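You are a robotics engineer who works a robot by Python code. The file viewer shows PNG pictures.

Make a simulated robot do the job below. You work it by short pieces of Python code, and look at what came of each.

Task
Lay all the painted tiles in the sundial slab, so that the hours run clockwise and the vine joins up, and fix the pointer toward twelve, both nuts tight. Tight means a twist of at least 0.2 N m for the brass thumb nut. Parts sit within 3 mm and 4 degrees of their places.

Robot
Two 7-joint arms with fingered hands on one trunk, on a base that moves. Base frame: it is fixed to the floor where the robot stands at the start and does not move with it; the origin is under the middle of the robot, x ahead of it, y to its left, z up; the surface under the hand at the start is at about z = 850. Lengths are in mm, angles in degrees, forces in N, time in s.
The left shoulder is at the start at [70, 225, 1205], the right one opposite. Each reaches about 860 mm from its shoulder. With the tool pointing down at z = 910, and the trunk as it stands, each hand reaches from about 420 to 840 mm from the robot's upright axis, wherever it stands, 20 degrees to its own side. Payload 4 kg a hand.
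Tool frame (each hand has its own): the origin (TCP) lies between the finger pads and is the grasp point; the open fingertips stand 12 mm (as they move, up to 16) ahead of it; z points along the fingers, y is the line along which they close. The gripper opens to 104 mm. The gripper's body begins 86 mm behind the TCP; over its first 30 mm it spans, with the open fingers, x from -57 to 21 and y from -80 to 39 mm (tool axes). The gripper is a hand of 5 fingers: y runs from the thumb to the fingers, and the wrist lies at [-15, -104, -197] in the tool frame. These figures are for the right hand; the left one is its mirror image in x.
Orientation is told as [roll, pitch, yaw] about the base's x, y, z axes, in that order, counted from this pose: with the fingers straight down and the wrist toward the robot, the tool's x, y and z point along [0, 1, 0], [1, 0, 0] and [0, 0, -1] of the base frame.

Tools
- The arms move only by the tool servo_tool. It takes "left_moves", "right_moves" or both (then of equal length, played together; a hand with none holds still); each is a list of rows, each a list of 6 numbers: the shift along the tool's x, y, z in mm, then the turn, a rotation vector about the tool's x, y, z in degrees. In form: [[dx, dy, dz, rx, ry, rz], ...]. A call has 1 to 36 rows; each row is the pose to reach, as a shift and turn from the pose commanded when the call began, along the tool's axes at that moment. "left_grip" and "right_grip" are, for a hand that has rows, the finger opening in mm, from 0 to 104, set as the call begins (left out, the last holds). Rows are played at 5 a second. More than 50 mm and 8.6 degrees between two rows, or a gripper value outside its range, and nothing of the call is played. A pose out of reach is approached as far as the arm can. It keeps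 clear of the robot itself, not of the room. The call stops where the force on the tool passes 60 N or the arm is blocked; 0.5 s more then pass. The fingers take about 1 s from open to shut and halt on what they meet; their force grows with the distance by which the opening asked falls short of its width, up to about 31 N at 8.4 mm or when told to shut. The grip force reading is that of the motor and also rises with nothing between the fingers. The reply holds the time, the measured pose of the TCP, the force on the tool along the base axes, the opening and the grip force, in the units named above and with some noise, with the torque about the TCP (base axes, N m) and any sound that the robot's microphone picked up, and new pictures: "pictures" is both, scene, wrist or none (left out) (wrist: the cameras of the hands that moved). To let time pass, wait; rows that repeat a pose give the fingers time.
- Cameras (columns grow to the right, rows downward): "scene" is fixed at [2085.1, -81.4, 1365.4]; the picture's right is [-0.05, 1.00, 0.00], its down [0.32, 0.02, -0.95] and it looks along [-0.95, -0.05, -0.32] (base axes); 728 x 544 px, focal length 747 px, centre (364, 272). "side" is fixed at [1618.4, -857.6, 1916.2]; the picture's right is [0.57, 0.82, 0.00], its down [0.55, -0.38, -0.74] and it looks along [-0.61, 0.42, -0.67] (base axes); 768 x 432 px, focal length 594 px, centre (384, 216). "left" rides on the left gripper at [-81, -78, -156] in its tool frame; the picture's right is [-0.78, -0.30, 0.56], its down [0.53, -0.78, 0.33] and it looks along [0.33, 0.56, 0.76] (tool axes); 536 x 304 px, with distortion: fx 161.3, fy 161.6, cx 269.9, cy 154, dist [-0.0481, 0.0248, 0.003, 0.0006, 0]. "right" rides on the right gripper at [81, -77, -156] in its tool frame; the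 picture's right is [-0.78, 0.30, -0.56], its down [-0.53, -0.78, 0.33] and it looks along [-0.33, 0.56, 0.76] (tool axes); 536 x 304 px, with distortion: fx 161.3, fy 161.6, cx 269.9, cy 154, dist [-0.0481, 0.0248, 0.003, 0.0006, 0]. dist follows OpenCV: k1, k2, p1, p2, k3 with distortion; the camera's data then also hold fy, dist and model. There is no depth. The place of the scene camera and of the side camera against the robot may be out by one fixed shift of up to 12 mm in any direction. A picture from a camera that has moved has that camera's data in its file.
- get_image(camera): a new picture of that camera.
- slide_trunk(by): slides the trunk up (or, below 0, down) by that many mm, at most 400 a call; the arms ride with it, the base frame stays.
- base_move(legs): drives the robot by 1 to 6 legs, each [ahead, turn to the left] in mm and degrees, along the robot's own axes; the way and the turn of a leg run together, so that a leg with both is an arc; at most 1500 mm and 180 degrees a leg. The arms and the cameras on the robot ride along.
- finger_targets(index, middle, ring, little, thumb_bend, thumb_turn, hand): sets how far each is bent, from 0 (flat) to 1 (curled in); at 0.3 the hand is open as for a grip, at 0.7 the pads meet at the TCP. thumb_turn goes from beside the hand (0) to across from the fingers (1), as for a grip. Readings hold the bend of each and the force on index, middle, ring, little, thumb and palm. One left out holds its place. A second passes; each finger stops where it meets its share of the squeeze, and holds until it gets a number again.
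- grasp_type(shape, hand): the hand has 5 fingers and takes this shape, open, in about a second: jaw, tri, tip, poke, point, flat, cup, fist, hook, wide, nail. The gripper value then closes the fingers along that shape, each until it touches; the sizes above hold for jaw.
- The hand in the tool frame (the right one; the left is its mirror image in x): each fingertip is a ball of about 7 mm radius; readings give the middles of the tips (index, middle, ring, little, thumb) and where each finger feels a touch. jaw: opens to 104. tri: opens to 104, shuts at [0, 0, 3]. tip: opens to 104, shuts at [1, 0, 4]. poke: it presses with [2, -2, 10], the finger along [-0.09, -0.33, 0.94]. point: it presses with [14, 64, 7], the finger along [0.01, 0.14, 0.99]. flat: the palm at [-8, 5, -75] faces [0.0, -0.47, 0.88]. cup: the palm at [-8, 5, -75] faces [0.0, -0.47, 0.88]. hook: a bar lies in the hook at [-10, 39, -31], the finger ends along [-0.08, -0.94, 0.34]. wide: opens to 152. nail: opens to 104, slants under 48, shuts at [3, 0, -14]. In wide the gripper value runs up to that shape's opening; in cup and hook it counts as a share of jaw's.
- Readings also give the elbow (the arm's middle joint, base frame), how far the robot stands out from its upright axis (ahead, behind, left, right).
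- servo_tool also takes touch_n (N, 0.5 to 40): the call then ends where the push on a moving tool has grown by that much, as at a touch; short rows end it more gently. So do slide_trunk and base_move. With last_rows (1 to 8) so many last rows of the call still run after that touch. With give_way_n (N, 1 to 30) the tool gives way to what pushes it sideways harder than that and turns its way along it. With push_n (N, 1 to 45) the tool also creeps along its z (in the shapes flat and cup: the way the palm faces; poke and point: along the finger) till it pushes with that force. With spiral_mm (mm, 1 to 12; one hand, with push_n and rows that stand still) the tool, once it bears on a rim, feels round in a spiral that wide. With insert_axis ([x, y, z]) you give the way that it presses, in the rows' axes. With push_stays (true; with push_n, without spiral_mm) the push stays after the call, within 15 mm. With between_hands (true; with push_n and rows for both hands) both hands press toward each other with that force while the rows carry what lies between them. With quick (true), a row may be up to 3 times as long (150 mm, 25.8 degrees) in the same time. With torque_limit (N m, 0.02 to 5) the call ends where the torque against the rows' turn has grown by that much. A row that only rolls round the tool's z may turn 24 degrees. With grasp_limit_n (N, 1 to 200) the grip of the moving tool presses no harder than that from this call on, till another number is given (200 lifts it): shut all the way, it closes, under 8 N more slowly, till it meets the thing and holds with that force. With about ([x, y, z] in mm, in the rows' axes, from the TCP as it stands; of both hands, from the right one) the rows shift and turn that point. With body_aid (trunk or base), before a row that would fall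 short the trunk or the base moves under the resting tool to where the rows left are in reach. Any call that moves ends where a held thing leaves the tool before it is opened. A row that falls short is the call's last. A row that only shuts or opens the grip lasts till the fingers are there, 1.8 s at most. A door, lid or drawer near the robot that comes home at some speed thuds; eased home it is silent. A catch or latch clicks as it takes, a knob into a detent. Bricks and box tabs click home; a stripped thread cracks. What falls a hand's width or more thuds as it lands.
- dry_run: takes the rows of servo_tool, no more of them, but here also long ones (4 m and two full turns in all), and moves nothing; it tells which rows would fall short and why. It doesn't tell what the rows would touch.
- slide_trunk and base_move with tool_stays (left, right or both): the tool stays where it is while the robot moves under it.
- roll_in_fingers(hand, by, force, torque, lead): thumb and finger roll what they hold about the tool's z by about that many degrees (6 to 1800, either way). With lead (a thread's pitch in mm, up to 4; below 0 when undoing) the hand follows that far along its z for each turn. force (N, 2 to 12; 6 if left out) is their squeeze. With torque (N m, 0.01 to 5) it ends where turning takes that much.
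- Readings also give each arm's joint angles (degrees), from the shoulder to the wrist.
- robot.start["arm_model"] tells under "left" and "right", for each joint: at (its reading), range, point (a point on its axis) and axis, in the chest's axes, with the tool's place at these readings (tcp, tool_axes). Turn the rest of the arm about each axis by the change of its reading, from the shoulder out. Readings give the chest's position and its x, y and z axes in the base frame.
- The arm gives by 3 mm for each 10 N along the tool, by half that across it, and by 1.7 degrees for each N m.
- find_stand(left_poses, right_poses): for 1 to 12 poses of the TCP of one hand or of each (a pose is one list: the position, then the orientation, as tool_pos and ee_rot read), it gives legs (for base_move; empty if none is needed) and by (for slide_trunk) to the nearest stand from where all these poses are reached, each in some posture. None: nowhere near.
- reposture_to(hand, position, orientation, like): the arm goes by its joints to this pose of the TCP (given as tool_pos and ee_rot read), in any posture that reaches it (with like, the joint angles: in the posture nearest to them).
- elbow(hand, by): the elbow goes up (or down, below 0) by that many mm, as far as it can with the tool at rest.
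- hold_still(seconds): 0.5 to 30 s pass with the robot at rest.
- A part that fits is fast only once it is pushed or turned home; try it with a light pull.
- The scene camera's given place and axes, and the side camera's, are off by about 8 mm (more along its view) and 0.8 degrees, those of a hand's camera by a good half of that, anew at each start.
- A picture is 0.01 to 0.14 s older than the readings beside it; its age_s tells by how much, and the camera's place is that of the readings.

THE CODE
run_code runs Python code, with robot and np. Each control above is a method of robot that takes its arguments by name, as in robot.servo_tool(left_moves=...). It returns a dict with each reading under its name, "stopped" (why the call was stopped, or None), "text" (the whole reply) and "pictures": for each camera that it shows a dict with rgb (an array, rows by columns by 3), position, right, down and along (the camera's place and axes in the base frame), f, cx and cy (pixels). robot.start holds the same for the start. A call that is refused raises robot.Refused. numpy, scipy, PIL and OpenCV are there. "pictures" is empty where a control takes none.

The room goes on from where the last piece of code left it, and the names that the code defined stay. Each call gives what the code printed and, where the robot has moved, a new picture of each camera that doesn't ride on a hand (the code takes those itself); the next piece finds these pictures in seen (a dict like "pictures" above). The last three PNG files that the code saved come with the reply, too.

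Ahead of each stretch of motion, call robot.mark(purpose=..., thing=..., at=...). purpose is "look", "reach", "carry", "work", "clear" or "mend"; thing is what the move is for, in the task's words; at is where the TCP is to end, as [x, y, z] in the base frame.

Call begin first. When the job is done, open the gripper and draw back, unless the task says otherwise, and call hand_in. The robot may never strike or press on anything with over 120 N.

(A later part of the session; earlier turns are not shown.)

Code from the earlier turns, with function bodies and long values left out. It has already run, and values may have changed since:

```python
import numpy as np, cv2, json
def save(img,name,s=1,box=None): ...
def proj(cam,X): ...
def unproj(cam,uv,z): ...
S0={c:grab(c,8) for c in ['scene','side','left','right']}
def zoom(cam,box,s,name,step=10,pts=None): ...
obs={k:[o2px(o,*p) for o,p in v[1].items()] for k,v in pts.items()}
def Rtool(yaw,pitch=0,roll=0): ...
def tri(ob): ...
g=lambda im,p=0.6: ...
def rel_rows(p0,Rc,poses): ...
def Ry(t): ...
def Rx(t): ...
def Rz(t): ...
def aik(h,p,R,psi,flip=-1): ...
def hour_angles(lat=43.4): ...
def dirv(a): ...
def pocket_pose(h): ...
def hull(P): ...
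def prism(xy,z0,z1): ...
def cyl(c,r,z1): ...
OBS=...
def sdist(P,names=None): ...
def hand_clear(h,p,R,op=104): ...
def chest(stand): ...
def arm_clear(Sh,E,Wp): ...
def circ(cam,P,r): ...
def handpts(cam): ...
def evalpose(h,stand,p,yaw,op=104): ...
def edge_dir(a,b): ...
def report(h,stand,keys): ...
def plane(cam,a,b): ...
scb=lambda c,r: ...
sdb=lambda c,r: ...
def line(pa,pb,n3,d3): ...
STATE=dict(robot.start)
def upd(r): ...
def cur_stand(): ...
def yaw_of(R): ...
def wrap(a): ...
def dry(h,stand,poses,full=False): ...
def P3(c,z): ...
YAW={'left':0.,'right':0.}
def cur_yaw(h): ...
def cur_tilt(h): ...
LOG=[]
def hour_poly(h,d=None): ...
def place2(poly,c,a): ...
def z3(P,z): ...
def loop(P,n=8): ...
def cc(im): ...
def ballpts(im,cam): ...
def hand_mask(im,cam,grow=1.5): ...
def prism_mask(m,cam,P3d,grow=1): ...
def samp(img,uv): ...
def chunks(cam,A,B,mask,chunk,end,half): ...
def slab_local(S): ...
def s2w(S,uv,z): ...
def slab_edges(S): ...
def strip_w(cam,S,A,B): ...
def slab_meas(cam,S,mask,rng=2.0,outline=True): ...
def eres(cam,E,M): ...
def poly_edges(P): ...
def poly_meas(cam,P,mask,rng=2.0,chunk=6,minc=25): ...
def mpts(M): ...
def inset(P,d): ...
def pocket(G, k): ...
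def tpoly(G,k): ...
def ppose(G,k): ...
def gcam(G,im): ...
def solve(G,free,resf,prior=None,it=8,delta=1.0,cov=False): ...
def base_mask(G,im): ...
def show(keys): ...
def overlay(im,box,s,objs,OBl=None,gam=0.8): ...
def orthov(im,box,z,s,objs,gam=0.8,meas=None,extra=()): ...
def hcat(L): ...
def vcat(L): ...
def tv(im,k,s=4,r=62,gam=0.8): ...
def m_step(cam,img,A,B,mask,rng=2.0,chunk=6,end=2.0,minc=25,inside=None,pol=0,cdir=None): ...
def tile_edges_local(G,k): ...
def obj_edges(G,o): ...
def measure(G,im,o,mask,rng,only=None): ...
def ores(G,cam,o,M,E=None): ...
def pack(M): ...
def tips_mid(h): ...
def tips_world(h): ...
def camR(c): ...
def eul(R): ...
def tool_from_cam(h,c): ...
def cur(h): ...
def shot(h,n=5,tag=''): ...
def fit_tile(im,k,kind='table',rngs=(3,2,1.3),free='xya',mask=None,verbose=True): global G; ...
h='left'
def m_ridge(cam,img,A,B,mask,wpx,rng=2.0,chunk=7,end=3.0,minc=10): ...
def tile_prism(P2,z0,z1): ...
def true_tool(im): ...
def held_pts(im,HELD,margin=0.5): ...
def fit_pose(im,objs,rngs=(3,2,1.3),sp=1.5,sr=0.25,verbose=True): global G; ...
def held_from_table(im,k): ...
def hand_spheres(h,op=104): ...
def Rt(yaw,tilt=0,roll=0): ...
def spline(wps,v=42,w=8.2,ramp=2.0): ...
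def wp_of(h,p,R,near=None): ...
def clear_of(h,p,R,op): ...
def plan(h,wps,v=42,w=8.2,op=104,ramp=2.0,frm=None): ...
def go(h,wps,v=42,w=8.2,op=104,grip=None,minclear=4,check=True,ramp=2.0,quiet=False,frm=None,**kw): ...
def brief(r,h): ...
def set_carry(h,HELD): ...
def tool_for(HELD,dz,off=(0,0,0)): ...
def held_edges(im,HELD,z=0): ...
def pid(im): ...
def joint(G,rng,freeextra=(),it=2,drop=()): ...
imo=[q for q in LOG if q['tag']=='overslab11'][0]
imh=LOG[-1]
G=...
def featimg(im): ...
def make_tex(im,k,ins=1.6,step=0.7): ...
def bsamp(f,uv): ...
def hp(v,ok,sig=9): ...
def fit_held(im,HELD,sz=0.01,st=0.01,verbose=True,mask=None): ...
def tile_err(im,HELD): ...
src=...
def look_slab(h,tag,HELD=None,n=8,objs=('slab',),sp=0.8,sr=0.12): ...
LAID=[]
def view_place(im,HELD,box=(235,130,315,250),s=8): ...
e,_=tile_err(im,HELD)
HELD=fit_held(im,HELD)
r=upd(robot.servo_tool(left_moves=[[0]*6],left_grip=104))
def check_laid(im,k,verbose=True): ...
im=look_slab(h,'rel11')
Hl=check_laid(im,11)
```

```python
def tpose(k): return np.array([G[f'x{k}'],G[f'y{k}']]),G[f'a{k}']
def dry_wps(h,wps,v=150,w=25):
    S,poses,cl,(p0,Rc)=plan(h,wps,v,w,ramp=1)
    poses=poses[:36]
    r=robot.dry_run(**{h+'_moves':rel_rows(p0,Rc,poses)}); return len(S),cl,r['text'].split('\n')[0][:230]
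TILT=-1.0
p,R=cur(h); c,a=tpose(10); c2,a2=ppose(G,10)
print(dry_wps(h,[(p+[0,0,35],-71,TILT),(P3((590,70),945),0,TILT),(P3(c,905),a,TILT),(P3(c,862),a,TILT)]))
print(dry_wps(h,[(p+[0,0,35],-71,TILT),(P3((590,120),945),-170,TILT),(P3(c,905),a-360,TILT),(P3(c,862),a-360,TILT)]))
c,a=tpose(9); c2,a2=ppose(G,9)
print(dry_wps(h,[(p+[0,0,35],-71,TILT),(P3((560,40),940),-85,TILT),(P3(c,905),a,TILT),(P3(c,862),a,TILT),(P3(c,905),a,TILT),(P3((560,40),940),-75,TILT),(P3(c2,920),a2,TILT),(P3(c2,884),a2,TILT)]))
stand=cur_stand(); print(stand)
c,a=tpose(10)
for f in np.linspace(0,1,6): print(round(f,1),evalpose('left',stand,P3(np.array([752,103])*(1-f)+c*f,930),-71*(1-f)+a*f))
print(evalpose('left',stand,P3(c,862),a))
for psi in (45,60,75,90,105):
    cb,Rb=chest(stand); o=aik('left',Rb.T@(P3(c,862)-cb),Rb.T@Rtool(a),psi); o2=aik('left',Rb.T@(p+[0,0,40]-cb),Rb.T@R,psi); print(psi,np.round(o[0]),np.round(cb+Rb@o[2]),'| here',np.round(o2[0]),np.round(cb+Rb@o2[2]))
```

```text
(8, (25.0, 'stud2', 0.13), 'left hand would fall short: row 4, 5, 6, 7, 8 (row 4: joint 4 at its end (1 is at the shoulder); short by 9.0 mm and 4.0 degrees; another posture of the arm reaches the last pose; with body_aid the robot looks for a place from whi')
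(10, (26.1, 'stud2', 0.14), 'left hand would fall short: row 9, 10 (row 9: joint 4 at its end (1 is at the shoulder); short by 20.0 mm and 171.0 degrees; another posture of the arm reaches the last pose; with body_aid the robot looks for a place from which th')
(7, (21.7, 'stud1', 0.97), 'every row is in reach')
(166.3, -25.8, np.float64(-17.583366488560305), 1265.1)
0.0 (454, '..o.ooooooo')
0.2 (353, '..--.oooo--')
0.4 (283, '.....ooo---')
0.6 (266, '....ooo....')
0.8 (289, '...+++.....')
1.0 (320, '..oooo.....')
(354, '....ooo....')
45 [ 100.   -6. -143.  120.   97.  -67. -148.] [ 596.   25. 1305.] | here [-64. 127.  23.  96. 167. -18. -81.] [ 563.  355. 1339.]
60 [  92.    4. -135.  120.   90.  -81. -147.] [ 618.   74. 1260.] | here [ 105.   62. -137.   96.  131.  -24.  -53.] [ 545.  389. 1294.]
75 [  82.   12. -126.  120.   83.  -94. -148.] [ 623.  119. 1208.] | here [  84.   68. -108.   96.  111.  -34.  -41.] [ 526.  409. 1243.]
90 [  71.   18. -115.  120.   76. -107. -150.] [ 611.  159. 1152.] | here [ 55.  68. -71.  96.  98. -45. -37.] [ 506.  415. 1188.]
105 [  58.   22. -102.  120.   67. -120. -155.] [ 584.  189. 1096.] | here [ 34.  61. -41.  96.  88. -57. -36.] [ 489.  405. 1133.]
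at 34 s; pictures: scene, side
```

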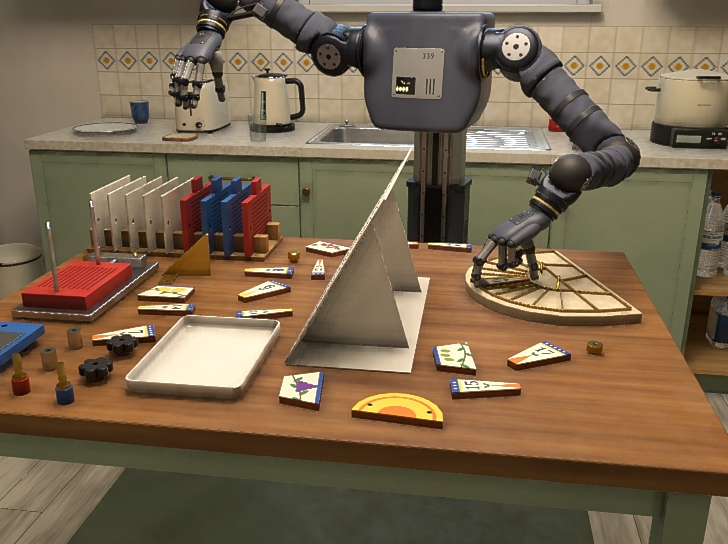

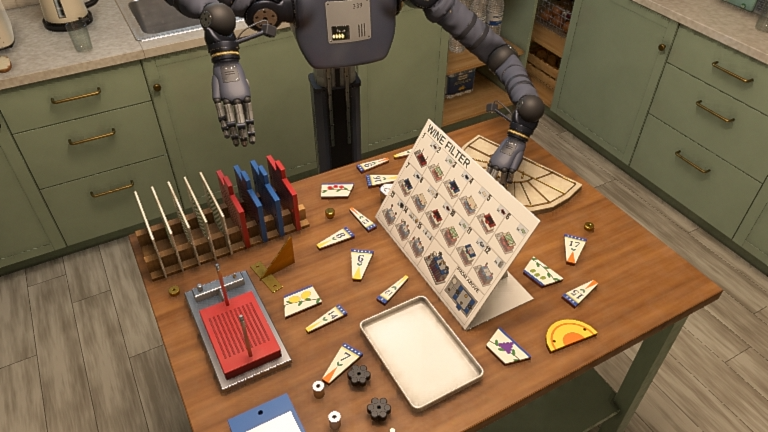

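```python
src6=r'''
TZ=10.6   # TCP height over the table when the open tips touch it
def lst(p): return [int(round(v)) for v in p]
def name_of(k): return f'hour tile {k}' if isinstance(k,int) else ('sun tile' if k=='sun' else f'vine tile ({k})')
def grasp_wp(h,k,dyaw,aim,z,near):
    # aim: where the tile's centre is to lie in the tool's x, y
    c,a=tpose(k); yaw=near+wrap(a+dyaw-near)
    return (P3(c-(Rt(yaw)@np.array([aim[0],aim[1],0]))[:2],z),yaw,TILT,0)
def approach(h,k,via,near,dyaw=0,aim=(0.3,-0.4),hz=42,op=104,lift=30,frm=None,tz=None,minclear=4,v=42):
    tz=TZ if tz is None else tz
    w=grasp_wp(h,k,dyaw,aim,G['zt']+tz+hz,near); robot.mark(purpose='reach',thing=name_of(k),at=lst(w[0]-[0,0,hz]))
    w0=wp_of(h,*(frm or cur(h))); pre=[(w0[0]+[0,0,lift],)+w0[1:]] if lift else []
    go(h,pre+via+[w],grip=op,op=op,frm=frm,minclear=minclear,v=v)
    im=shot(h,6,f'hover{k}'); M=fit_tile(im,k,rngs=(4,2.5,1.5,1.3)); make_tex(im,k)
    PICK.update(h=h,k=k,dyaw=dyaw,aim=aim,op=op,tz=tz,im=im)
    o=('table',k); x,y=G[f'x{k}'],G[f'y{k}']
    save(hcat([zoom(g(im['rgb'],0.8),(150,80,390,290),3,None),orthov(im,(x-75,x+75,y-75,y+75),G['zt']+G['th'],4.2,[o],0.8,[M])]),'a.png')
    return im
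PICK={}
def grab_tile(force=14,minclear=2,ask=None):
    h,k,op,im=PICK['h'],PICK['k'],PICK['op'],PICK['im']; z=G['zt']+PICK['tz']
    w=lambda z:grasp_wp(h,k,PICK['dyaw'],PICK['aim'],z,YAW[h])
    r=go(h,[w(z+20),w(z-4)],v=4.6,ramp=1.3,touch_n=2.5,frm=true_tool(im),op=op,minclear=minclear,check=False)
    zz=cur(h)[0][2]-G['zt']
    if not r['stopped'] or abs(zz-PICK['tz'])>3.0: raise Exception(f'touch at {zz:.1f} {r.get(h+"_touch")}')
    r=upd(robot.servo_tool(**{h+'_moves':[[0]*6]*2,h+'_grip':op-26 if ask is None else ask},grasp_limit_n=force)); brief(r,h); print(r.get(h+'_touch'))
    imc=shot(h,6,f'closed{k}'); H=fit_held(imc,held_from_table(imc,k)); print('in tool',np.round(H[1],2))
    f=r[h+'_finger forces']
    if f[4]<0.6*force or min(f[0],f[1])<1.0: print('WEAK GRIP')
    PICK['H']=H; PICK['imc']=imc; set_carry(h,H); return H
def carry(via,near,lift=22,dz=13.5,v=36,minclear=4,above=42):
    h,k,H=PICK['h'],PICK['k'],PICK['H']; w2=wp_of(h,*tool_for(H,dz),near=near); w1=wp_of(h,*tool_for(H,above),near=near)
    robot.mark(purpose='carry',thing=name_of(k),at=lst(w2[0]-[0,0,dz-5]))
    w0=wp_of(h,*cur(h)); pre=[(w0[0]+[0,0,lift],)+w0[1:]] if lift else []
    r=go(h,pre+via+[w1,w2],v=v,ramp=3,op=PICK['op']-7,minclear=minclear)
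    if r[h+'_finger forces'][4]<3: raise Exception('lost it')
    return look_held(f'hoverP{k}')
def look_held(tag):
    h,k=PICK['h'],PICK['k']; im=look_slab(h,tag,PICK['H']); PICK['H']=fit_held(im,PICK['H']); PICK['im']=im; e=tile_err(im,PICK['H']); PICK['e']=e; print('   err',e)
    save(view_place(im,PICK['H'],VBOX[h],6),'b.png'); return e
VBOX={'left':(215,120,335,255),'right':(205,120,325,255)}
BIAS={'left':(0,0.25,0),'right':(0,0,0)}
def bias_of(h):
    # bias is kept in the tool's (y, x) axes; turn it into the tile's
    b=PICK['H'][2].T@np.array([BIAS[h][1],BIAS[h][0],0]); return (b[0],b[1],0)
def lower(to=2.0):
    h,k,H=PICK['h'],PICK['k'],PICK['H']; b=bias_of(h); z0=PICK['e'][0][2]
    r=go(h,[wp_of(h,*tool_for(H,z0-1.5,b)),wp_of(h,*tool_for(H,to,b))],v=2.6,ramp=1,frm=true_tool(PICK['im']),op=PICK['op']-7,touch_n=2.0,check=False,minclear=-3)
    return look_held(f'touchP{k}')
def nudge(dz=-0.2):
    h,k,H=PICK['h'],PICK['k'],PICK['H']; p,R=true_tool(PICK['im']); b=bias_of(h); e,a=PICK['e']
    c,ang=ppose(G,k); Rw=Rz(np.radians(ang)); d=Rw@np.array([b[0]-e[0],b[1]-e[1],dz]); Q=Rz(np.radians(-a[0])); ctr=p+R@H[1]
    go(h,[wp_of(h,ctr+d+Q@(p-ctr),Q@R)],v=3,ramp=1,frm=(p,R),op=PICK['op']-7,check=False,minclear=-3)
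    return look_held(f'nudgeP{k}')
def worst():
    e,a=PICK['e']; b=bias_of(PICK['h']); k=PICK['k']; P=tpoly(G,k); Q=place2(P,e[:2]-np.array(b[:2]),a[0]); t=np.roll(P,-1,0)-P; n=np.stack([t[:,1],-t[:,0]],1); n/=np.linalg.norm(n,axis=1,keepdims=True)
    return float(max((((Q-P)*n).sum(1)).max(),((np.roll(Q-P,-1,0)*n).sum(1)).max()))
def release(op=None):
    h,k=PICK['h'],PICK['k']; robot.mark(purpose='clear',thing=name_of(k),at=lst(cur(h)[0]+[0,0,30]))
    r=upd(robot.servo_tool(**{h+'_moves':[[0]*6]*3,h+'_grip':op or PICK['op']})); brief(r,h)
    if k not in LAID: LAID.append(k)
    set_carry(h,None); im=look_slab(h,f'rel{k}'); Hl=check_laid(im,k); PICK['im']=im; PICK['Hl']=Hl
    save(view_place(im,Hl,VBOX[h],6),'c.png'); return im
def settle(tol=0.85,n=2):
    for i in range(n):
        print('   worst edge %.2f'%worst())
        if worst()<=tol: return True
        nudge()
    print('   worst edge %.2f'%worst()); return worst()<=tol
'''
exec(src6); open('lib6.py','w').write(src6)
im=approach('left',9,[(P3((590,50),935),-85,TILT)],near=-95)
```

```text
rows 12 clear (24.5, 'stud2', 0.19) t 37.3  | [ 455.7 -100.   906.5] yaw -95.8 read [457.8, -101.1, 904.3] F [-0.6, 0.0, 1.3] gap 94.5 ff [0.1, 0.0, 0.0] q [ 14  30 -47 132  44 -78 -14] elb [423 286 984] 
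table 9 [(np.float64(459.33), np.float64(-0.11), np.float64(0.1)), (np.float64(-101.08), np.float64(1.21), np.float64(0.24)), (np.float64(-95.89), np.float64(-0.03), np.float64(0.22))] n 32 rms 0.09
at 39 s; pictures: scene, side, a.png
```

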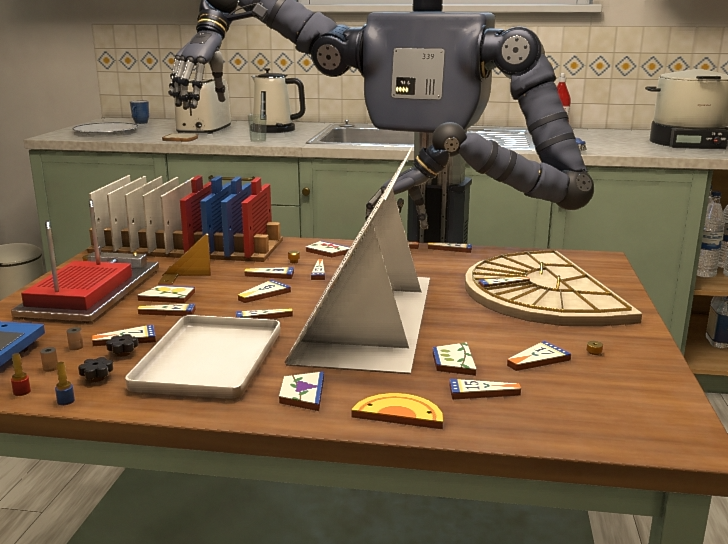

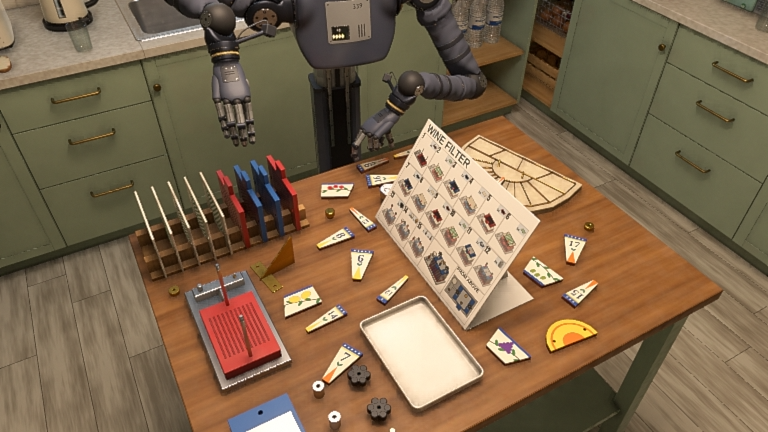

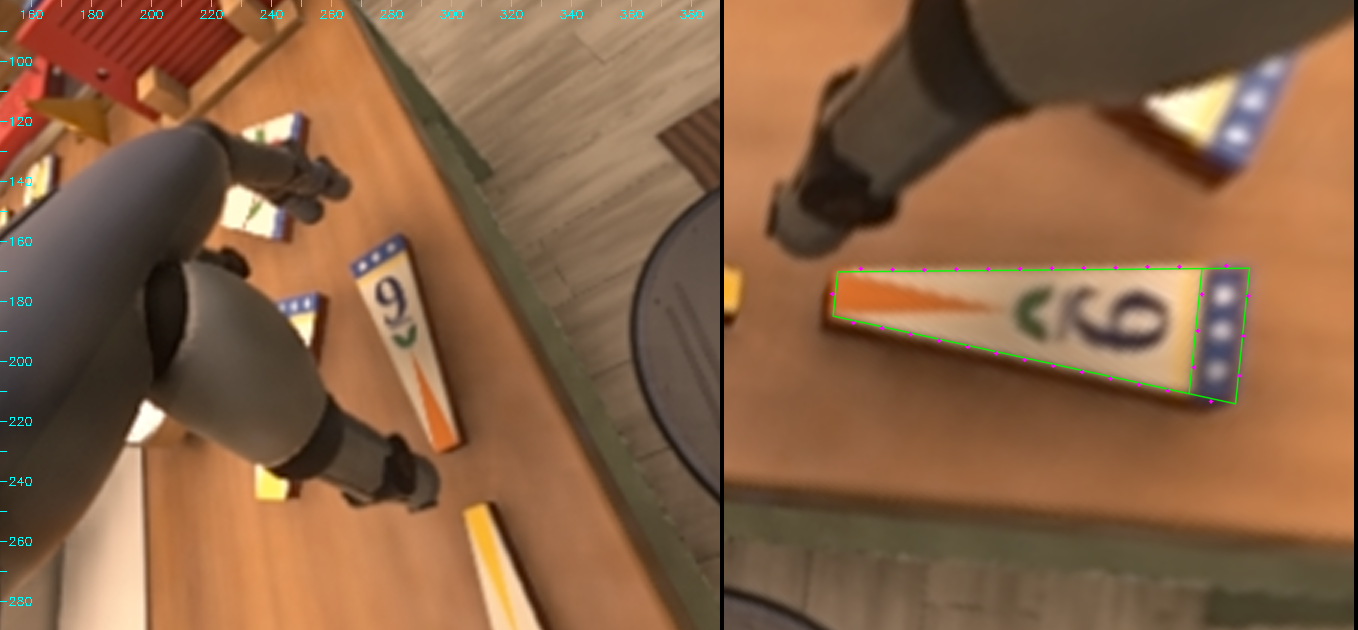

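```python
print(STATE['left_fingertips'],STATE['left_bend'])
r=upd(robot.elbow(hand='left',by=200)); brief(r,'left'); print(r['left_fingertips'],r['left_bend'])
im=shot('left',6,'hover9b'); fit_tile(im,9); PICK['im']=im
save(hcat([zoom(g(q['rgb'],0.7),(220,115,330,260),5,None) for q in (LOG[0],im)]),'a.png')
```

```text
[[-9.3, 59.2, 2.3], [9.2, 58.7, 4.5], [25.6, -7.1, -54.6], [36.2, -7.6, -62.5], [-0.2, -60.2, 1.5]] [0.31, 0.3, 0.95, 0.96, 0.35, 0.97]
t 42.6  | [ 455.4 -100.5  906.8] yaw -95.8 read [456.9, -103.2, 905.1] F [0.0, 0.1, 0.0] gap 94.5 ff [0.0, 0.0, 0.0] q [  73   40 -110  132   40  -42   30] elb [ 600  281 1180] 
[[-9.3, 59.2, 2.3], [9.2, 58.7, 4.5], [25.6, -7.1, -54.6], [36.2, -7.6, -62.5], [-0.2, -60.2, 1.5]] [0.31, 0.3, 0.95, 0.96, 0.35, 0.97]
table 9 [(np.float64(459.48), np.float64(0.15), np.float64(0.1)), (np.float64(-101.91), np.float64(-0.84), np.float64(0.23)), (np.float64(-95.84), np.float64(0.05), np.float64(0.22))] n 32 rms 0.07
at 44 s; pictures: scene, side, a.png
```

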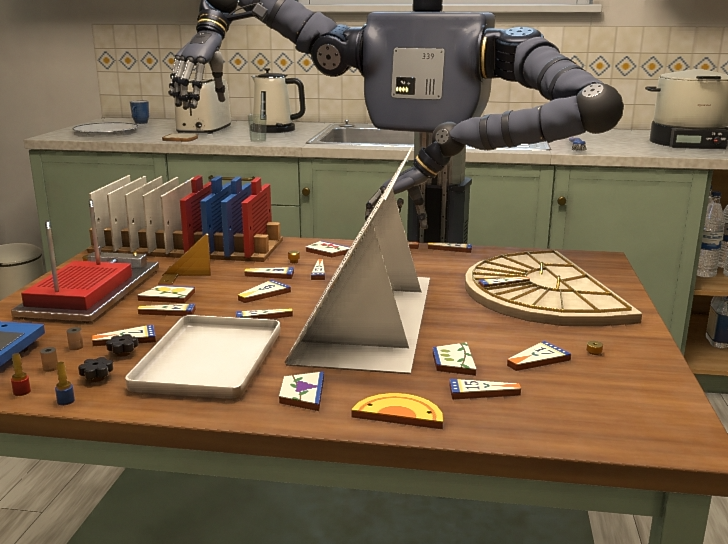

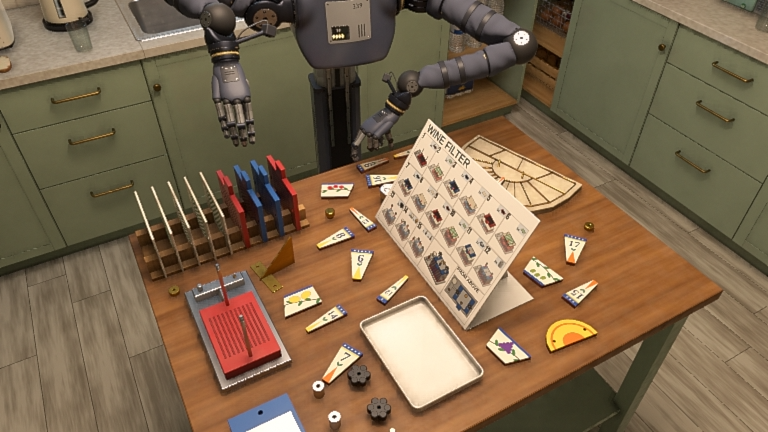

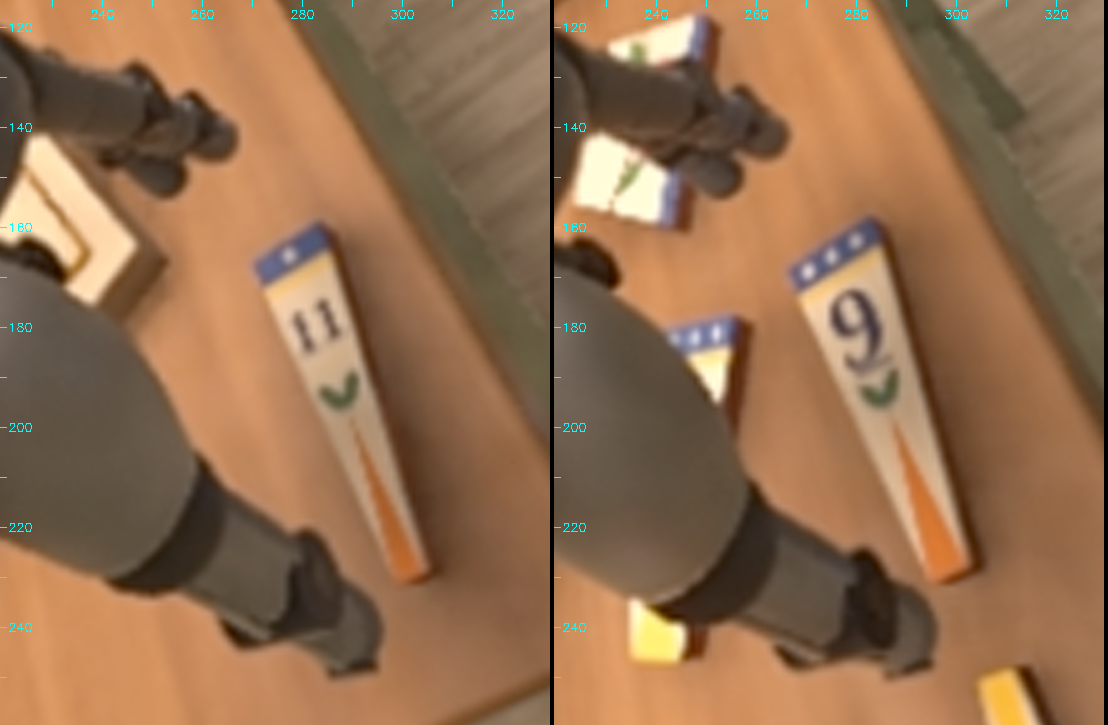

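```python
grab_tile()
carry([(P3((580,30),935),-80,TILT)],near=-50)
lower(); print(worst())
```

```text
rows 12 clear (72.4, 'gauge', 0.43) t 49.0 stopped in row 12 (left hand): the force on the tool changed by as much as was asked; the  | [ 460.7 -103.5  862.2] yaw -95.8 read [462.6, -103.4, 861.1] F [-0.1, -0.4, 0.5] gap 94.5 ff [0.0, 0.0, 0.1] q [  68   39 -112  126   36  -38   28] elb [ 592  278 1155] 
t 50.6  | [ 459.8 -102.4  863.1] yaw -95.8 read [462.1, -103.5, 862.7] F [0.7, 0.1, 2.2] gap 93.0 ff [9.0, 5.6, 15.1] q [  68   39 -112  126   36  -39   28] elb [ 594  277 1156] 
[[-9.1, 48.9, 0.6], [9.2, 50.0, 3.7], None, None, [-0.2, -47.1, -1.3]]
held fit closed9 dx dy dz da dpitch droll [ 2.21 -0.49 -0.   -0.69  0.    0.  ] ncc 0.978 n 2998
in tool [-0.82  1.72  1.71]
rows 16 clear (22.3, 'stud1', 0.95) t 54.3  | [794.5 126.3 891.1] yaw -48.8 read [794.2, 126.2, 890.2] F [0.0, 0.6, -0.3] gap 93.0 ff [8.8, 5.4, 14.2] q [  87   64 -118   92   91  -22   -5] elb [ 540  396 1247] 
pose fit hoverP9 n 68 rms 0.18 tool [794.3 125.7 891.1] [ 4.000e-02 -8.800e-01 -4.877e+01] shift [-0.2 -0.7 -0.1] sd [0.24 0.27 0.15 0.08 0.07 0.05]
held fit hoverP9 dx dy dz da dpitch droll [-0.28 -0.64 -0.    0.72  0.   -0.  ] ncc 0.959 n 2876
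   err (array([ 3.18, -0.5 , 10.08]), array([ 0.42, -0.12,  0.17]))
rows 5 clear (21.1, 'stud1', 0.0) t 56.4 stopped in row 5 (left hand): the force on the tool changed by as much as was asked; the c | [793.5 127.6 885.8] yaw -48.9 read [794.3, 129.1, 884.2] F [0.0, -0.2, 1.7] gap 93.0 ff [8.8, 6.7, 14.3] q [  86   64 -117   92   92  -21   -7] elb [ 536  395 1243] 
pose fit touchP9 n 77 rms 0.18 tool [792.7 127.8 884.8] [ -0.3   -0.73 -48.76] shift [-0.7  0.2 -1. ] sd [0.22 0.25 0.14 0.07 0.06 0.05]
held fit touchP9 dx dy dz da dpitch droll [ 0.04  0.24 -0.   -0.28  0.    0.  ] ncc 0.959 n 2972
   err (array([ 0.56, -0.04,  3.82]), array([ 0.14,  0.03, -0.17]))
0.6006508394122747
at 56 s; pictures: scene, side, b.png
```

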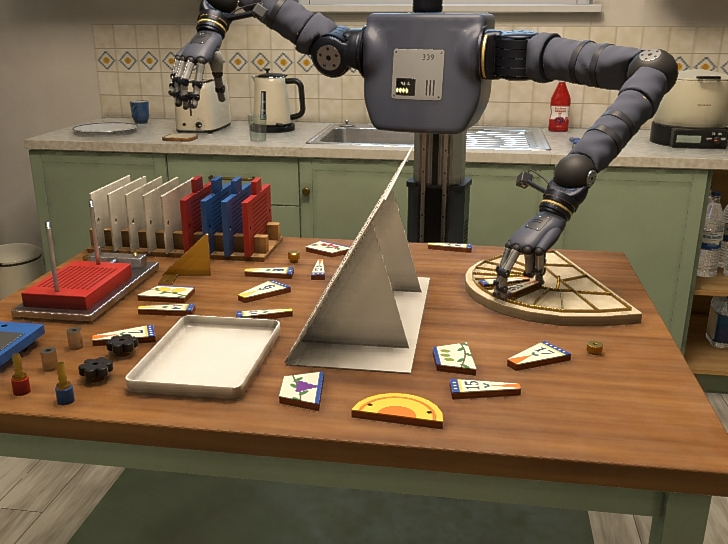

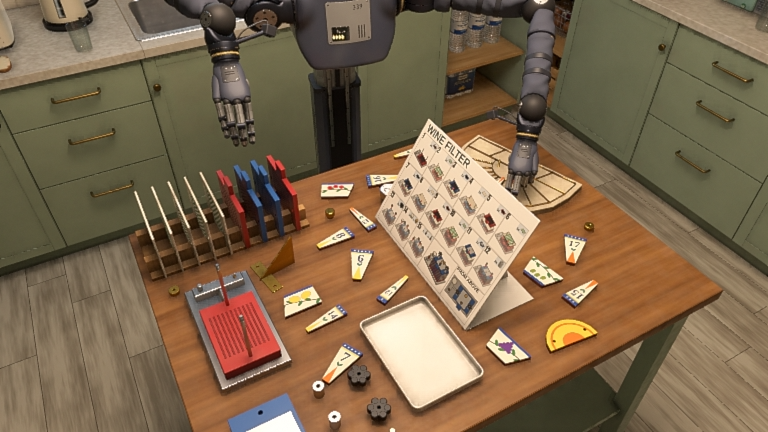

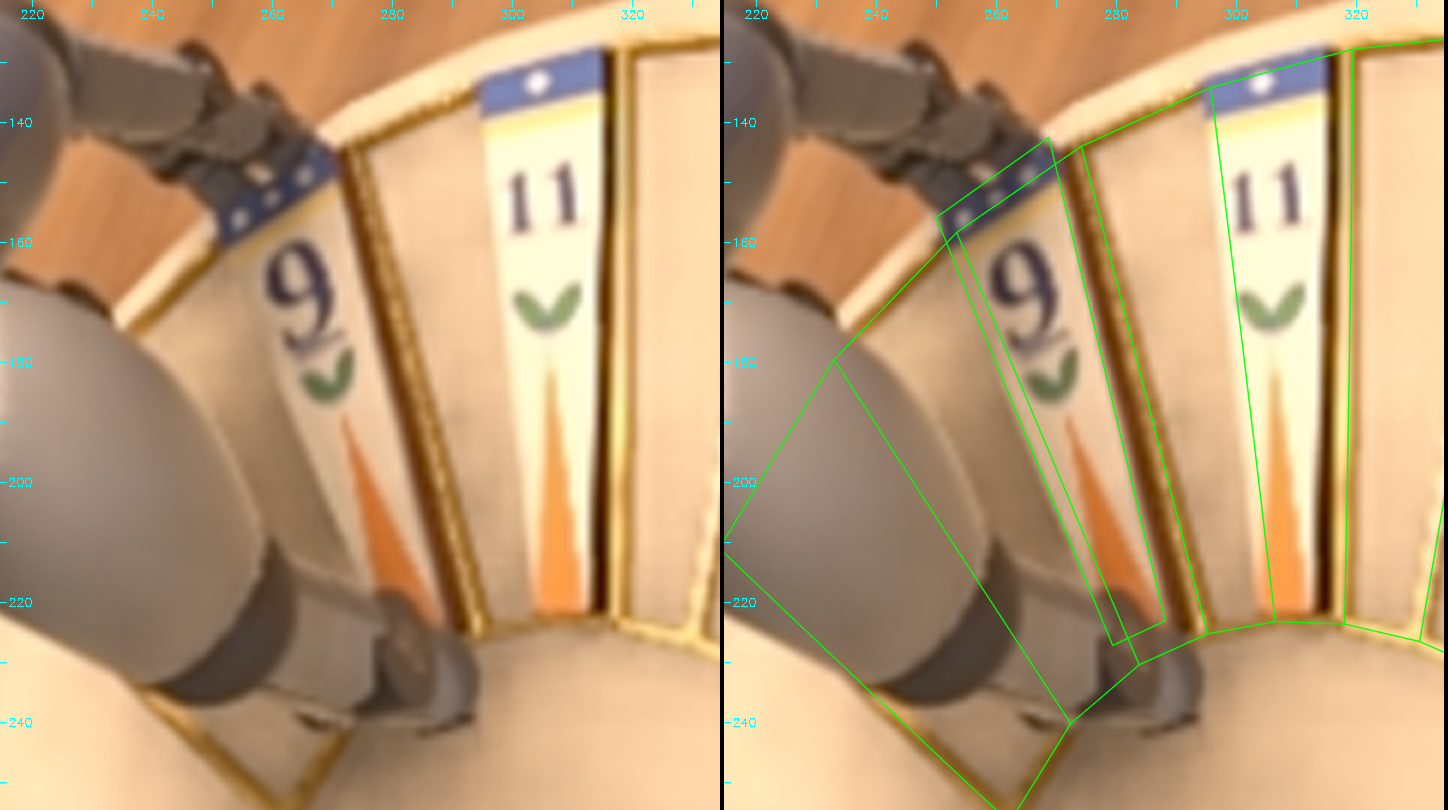

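```python
src=open('lib6.py').read().replace("dz=13.5","dz=16").replace("H=fit_held(imc,held_from_table(imc,k)); print","H=held_from_table(imc,k); print('z by pose %.2f'%H[1][2],end=' '); H[1][2]=0.35*H[1][2]+0.65*(PICK['tz']-9.8); H=fit_held(imc,H); H=fit_held(imc,H,sz=0.5); print")
open('lib6.py','w').write(src); keep=(PICK,BIAS); exec(src); PICK,BIAS=keep
im=release()
e=tile_err(im,PICK['Hl'])[0]
assert abs(e[2])<2.2
im=approach('left',16,[(P3((640,70),935),-85,TILT)],near=-115,frm=true_tool(im))
c,a=tpose(16); print(clear_of('left',P3(c,862),Rt(a),104))
```

```text
t 61.9  | [793.  129.8 886.4] yaw -48.8 read [794.1, 128.6, 884.2] F [1.3, 0.3, -0.7] gap 94.6 ff [0.0, 0.2, 0.1] q [  86   64 -117   92   92  -22   -7] elb [ 536  395 1243] 
pose fit rel9 n 72 rms 0.20 tool [792.8 128.8 884.7] [ -0.33  -0.64 -48.78] shift [-0.3 -1.  -1.6] sd [0.22 0.25 0.14 0.08 0.06 0.05]
held fit rel9 dx dy dz da dpitch droll [ 0.76  1.2   0.9  -0.18 -0.09 -0.06] ncc 0.960 n 3388
laid 9 (array([0.76, 1.2 , 0.9 ]), array([-0.18, -0.09, -0.06]))
rows 12 clear (19.6, 'stud1', 0.0) t 66.4  | [ 533.9 -115.1  904.6] yaw -115.3 read [535.1, -115.9, 902.7] F [-0.3, 0.1, -0.2] gap 97.5 ff [0.1, 0.0, 0.0] q [  83   37 -113  113   94  -33  -31] elb [ 615  261 1222] 
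table 16 [(np.float64(536.3), np.float64(0.19), np.float64(0.12)), (np.float64(-118.24), np.float64(0.2), np.float64(0.18)), (np.float64(-115.22), np.float64(-0.04), np.float64(0.23))] n 34 rms 0.09
(np.float64(3.73451998051803), 'gauge')
at 68 s; pictures: scene, side, c.png, a.png
```

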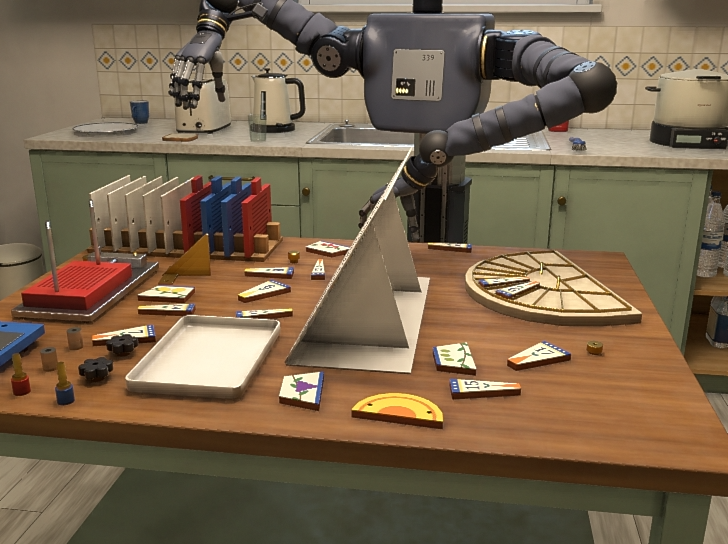

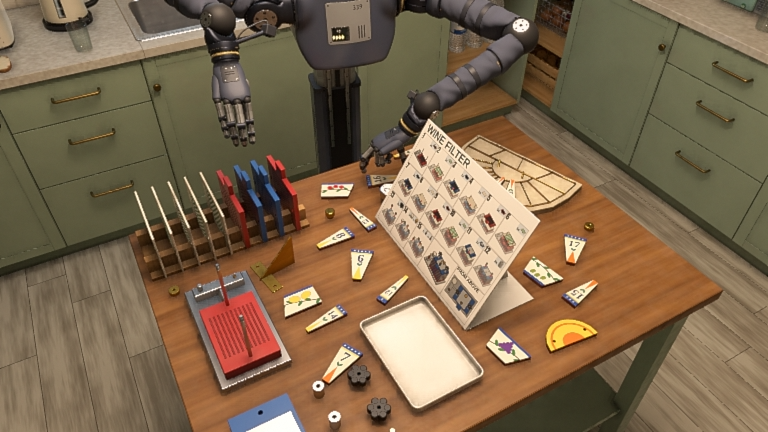

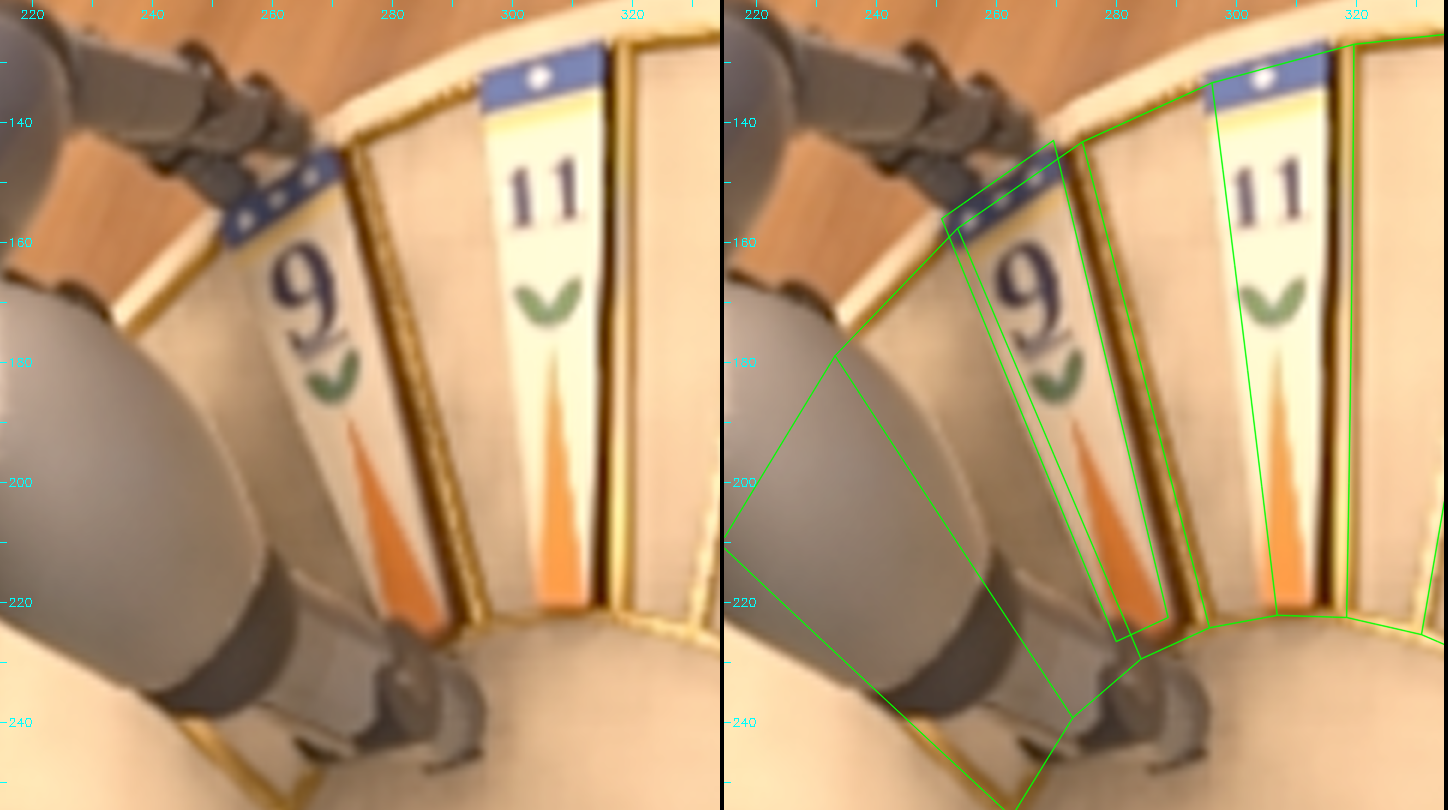

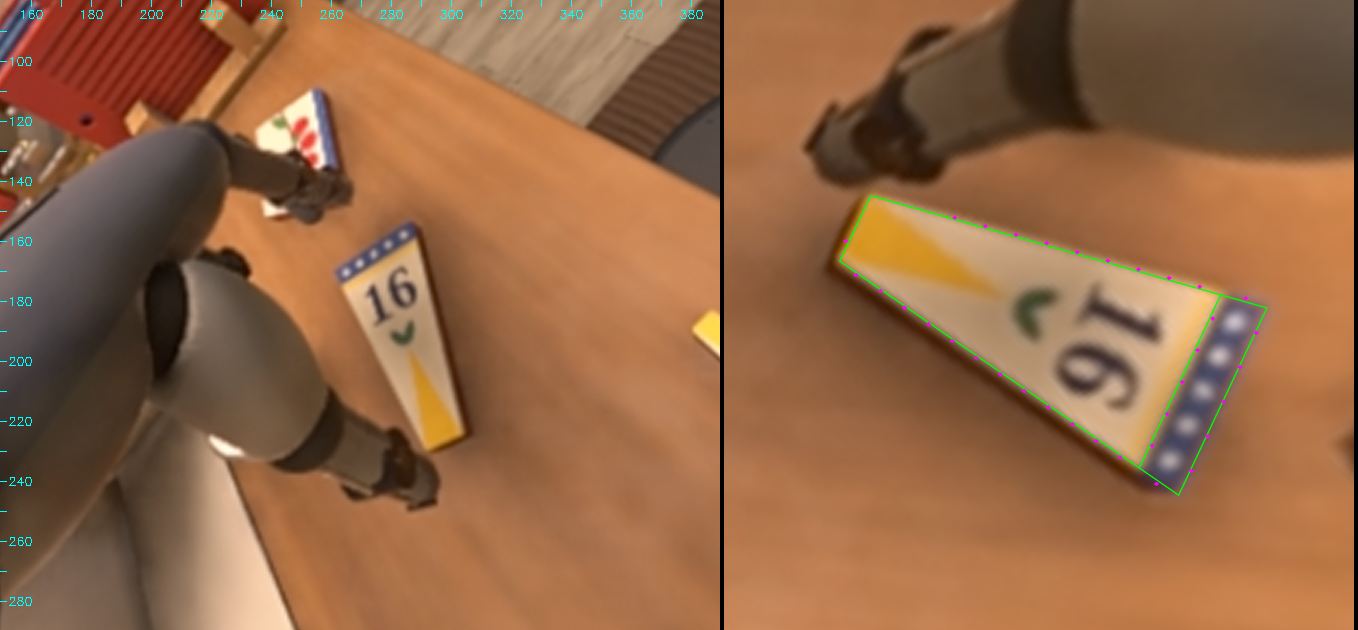

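```python
X,e=tri([(gcam(G,S0['left']),proj(S0['left'],[1300-823.5/1.2,500-800.5/1.2,856])),(gcam(G,S0['right']),proj(S0['right'],[1050-682.5/1.6,300-709.5/1.6,860])),(gcam(G,imo),np.array([150+485/5-.4,40+268/5-.4]))]); print(X,e)
OBS['gauge']=cyl(X[:2],26,X[2]+1)
c,a=tpose(16); print(clear_of('left',P3(c,862),Rt(a),104))
p,R=P3(c,862),Rt(a); S=hand_spheres('left'); P=p+S[:,:3]@R.T; d=np.hypot(*(P[:,:2]-X[:2]).T)-24-S[:,3]; i=np.argsort(d)[:4]; print(np.round(np.c_[S[i],P[i],d[i]]))
```

```text
[ 607.44688503 -150.23567768  883.36552978] [array([0.1, 1. ]), array([-0.4,  0.2]), array([-0.9,  0.4])]
(np.float64(9.634470219011178), 'gauge')
[[  36.    5.  -95.   20.  567. -138.  957.   -2.]
 [  36.  -25. -112.   23.  580. -111.  974.    1.]
 [  44.    8.  -42.   10.  573. -144.  904.    1.]
 [  41.   -7.  -58.    9.  576. -129.  920.    4.]]
at 68 s; pictures: none, as the robot has not moved
```

```python
def w2s(X): d=np.asarray(X)[:2]-[G['cx'],G['cy']]; return np.round([d@dirv(G['phi']+90),d@dirv(G['phi'])],1)
ch=gcam(G,imh); co=gcam(G,imo); c0=gcam(G,S0['left']); cs=gcam(G,S0['scene'])
for nm,ob in [('stud2',[(ch,np.array([225+631/5-.4,90+918/5-.4])),(co,np.array([150+996/5-.4,40+707/5-.4])),(cs,obs['stud2'][2][1])]),('stud1',[(co,np.array([150+890/5-.4,40+1016/5-.4])),(c0,obs['stud1'][1][1]),(cs,obs['stud1'][2][1])])]:
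    X,e=tri(ob); print(nm,np.round(X,1),w2s(X),e); OBS[nm]=cyl(X[:2],3,X[2]+1)
for c_,uv in [(ch,(225+656/5-.4,90+893/5-.4)),(ch,(225+256/5-.4,90+968/5-.4)),(co,(150+1010/5-.4,40+720/5-.4)),(co,(150+916/5-.4,40+1012/5-.4))]: print(w2s(unproj(c_,np.array(uv),870.)))
grab_tile()
carry([(P3((570,10),930),-122,TILT)],near=-136,minclear=2)
lower(); print(worst())
```

```text
stud2 [683.4 183.4 894. ] [-40.4  20.2] [array([-0.7,  0.8]), array([-0.4, -0.9]), array([0.2, 0.3])]
stud1 [762.2 201.  895.4] [40.3 20.7] [array([-0.9,  0. ]), array([-0.1,  0.4]), array([-0. ,  0.1])]
[-40.7  20. ]
[40.3 20.2]
[-40.9  20.3]
[40.6 19.9]
rows 11 clear (5.8, 'gauge', 0.86) t 72.4 stopped in row 11 (left hand): the force on the tool changed by as much as was asked; the  | [ 535.4 -120.6  861.4] yaw -115.2 read [537.6, -119.9, 861.4] F [0.2, 0.7, 1.1] gap 97.6 ff [0.0, 0.5, 0.3] q [  79   34 -115  108   93  -29  -34] elb [ 618  248 1198] 
t 73.7  | [ 534.7 -119.4  862.1] yaw -115.2 read [538.1, -120.2, 861.7] F [-0.1, 0.7, 2.5] gap 94.4 ff [7.4, 5.6, 14.3] q [  79   34 -115  108   93  -29  -34] elb [ 615  247 1199] 
[[-9.2, 51.5, -0.4], [9.2, 51.9, 5.3], None, None, [0.2, -47.6, -0.4]]
z by pose 0.71 held fit closed16 dx dy dz da dpitch droll [ 4.55 -0.79 -0.   -0.36  0.   -0.  ] ncc 0.962 n 4615
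held fit closed16 dx dy dz da dpitch droll [ 0.06  0.03 -0.07  0.04  0.   -0.  ] ncc 0.963 n 4615
in tool [0.19 2.92 0.93]
Traceback (most recent call last):
  File "code47", line 8, in <module>
    carry([(P3((570,10),930),-122,TILT)],near=-136,minclear=2)
    ~~~~~^^^^^^^^^^^^^^^^^^^^^^^^^^^^^^^^^^^^^^^^^^^^^^^^^^^^^
  File "code35", line 41, in go
    if cl[0]<minclear: raise Exception(f'clearance {cl}')
                       ^^^^^^^^^^^^^^^^^^^^^^^^^^^^^^^^^^
Exception: clearance (-1.2, 'stud2', 0.95)
at 74 s; pictures: scene, side
```

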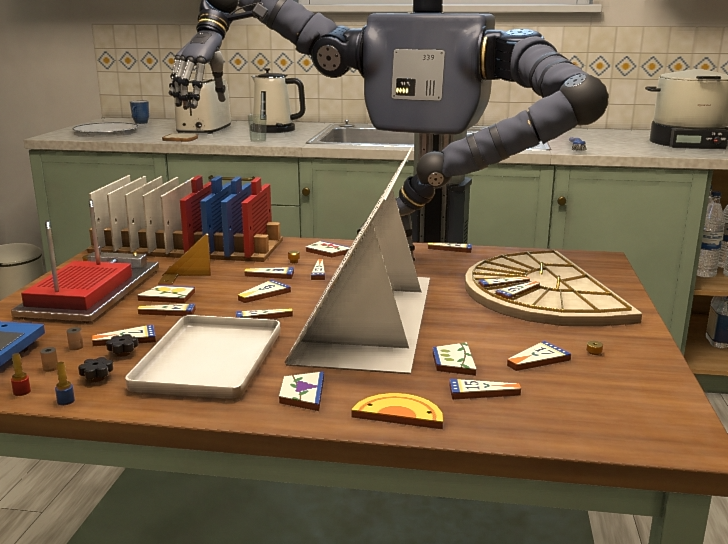

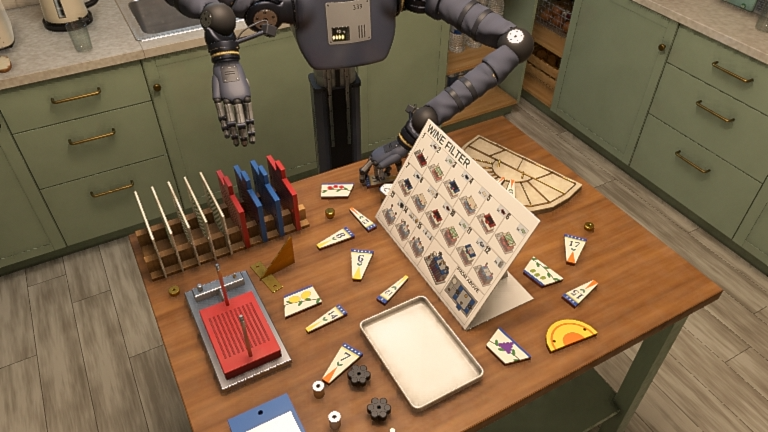

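```python
h='left'; H=PICK['H']; p,R=cur(h); w0=wp_of(h,p,R); d=np.array([-0.905,0.426,0])*22
ctr=p+R@H[1]+d; G['x16'],G['y16']=ctr[:2]
robot.mark(purpose='mend',thing='hour tile 16',at=lst(p+d))
go(h,[(p+d*0.5+[0,0,2.5],)+w0[1:],(p+d+[0,0,0.4],)+w0[1:]],v=12,op=97)
r=upd(robot.servo_tool(left_moves=[[0]*6]*2,left_grip=104)); set_carry(h,None)
def centroid(k):
    P=tpoly(G,k); Q=np.roll(P,-1,0); cr=P[:,0]*Q[:,1]-Q[:,0]*P[:,1]; return ((P+Q)*cr[:,None]).sum(0)/(3*cr.sum())
print(centroid(16))
# lift with open fingers, then turn and narrow the grip
p,R=cur(h); w0=wp_of(h,p,R); c,a=tpose(16)
aim=(Rt(a+90).T@P3(-dirv(a)*centroid(16)[0],0))[:2]; print(aim)
go(h,[(p+[0,0,22],)+w0[1:]],v=20,ramp=1.5,quiet=True)
im=approach(h,16,[],near=-25,dyaw=90,aim=aim,op=52,lift=0,tz=15,hz=35)
print(STATE['left_fingertips'],STATE['left_bend'])
```

```text
rows 2 clear (11.6, 'gauge', 0.0) t 74.6  | [ 515.4 -109.3  862.9] yaw -115.3 read [517.3, -110.5, 861.6] F [-0.9, 0.5, 0.3] gap 93.6 ff [8.8, 5.3, 14.2] q [  79   35 -116  112   86  -28  -28] elb [ 612  256 1200] 
[7.75249738 0.        ]
[7.75249738e+00 1.14844957e-15]
rows 13 clear (29.3, 'gauge', 0.84) t 80.0  | [ 512.1 -121.1  901.1] yaw -25.5 read [513.6, -121.2, 900.6] F [-0.2, 0.1, -0.1] gap 51.9 ff [0.0, 0.1, 0.0] q [ 49  26 -91 130  11 -99  87] elb [ 558  214 1063] 
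table 16 [(np.float64(515.9), np.float64(2.16), np.float64(0.2)), (np.float64(-110.67), np.float64(2.04), np.float64(0.16)), (np.float64(-115.49), np.float64(-0.27), np.float64(0.43))] n 25 rms 0.09
[[-8.9, 33.5, 4.1], [8.4, 32.6, 4.8], [24.4, -7.6, -54.8], [36.2, -7.5, -61.5], [-0.2, -33.8, 3.1]] [0.5, 0.5, 0.95, 0.96, 0.51, 1.0]
at 80 s; pictures: scene, side, a.png
```

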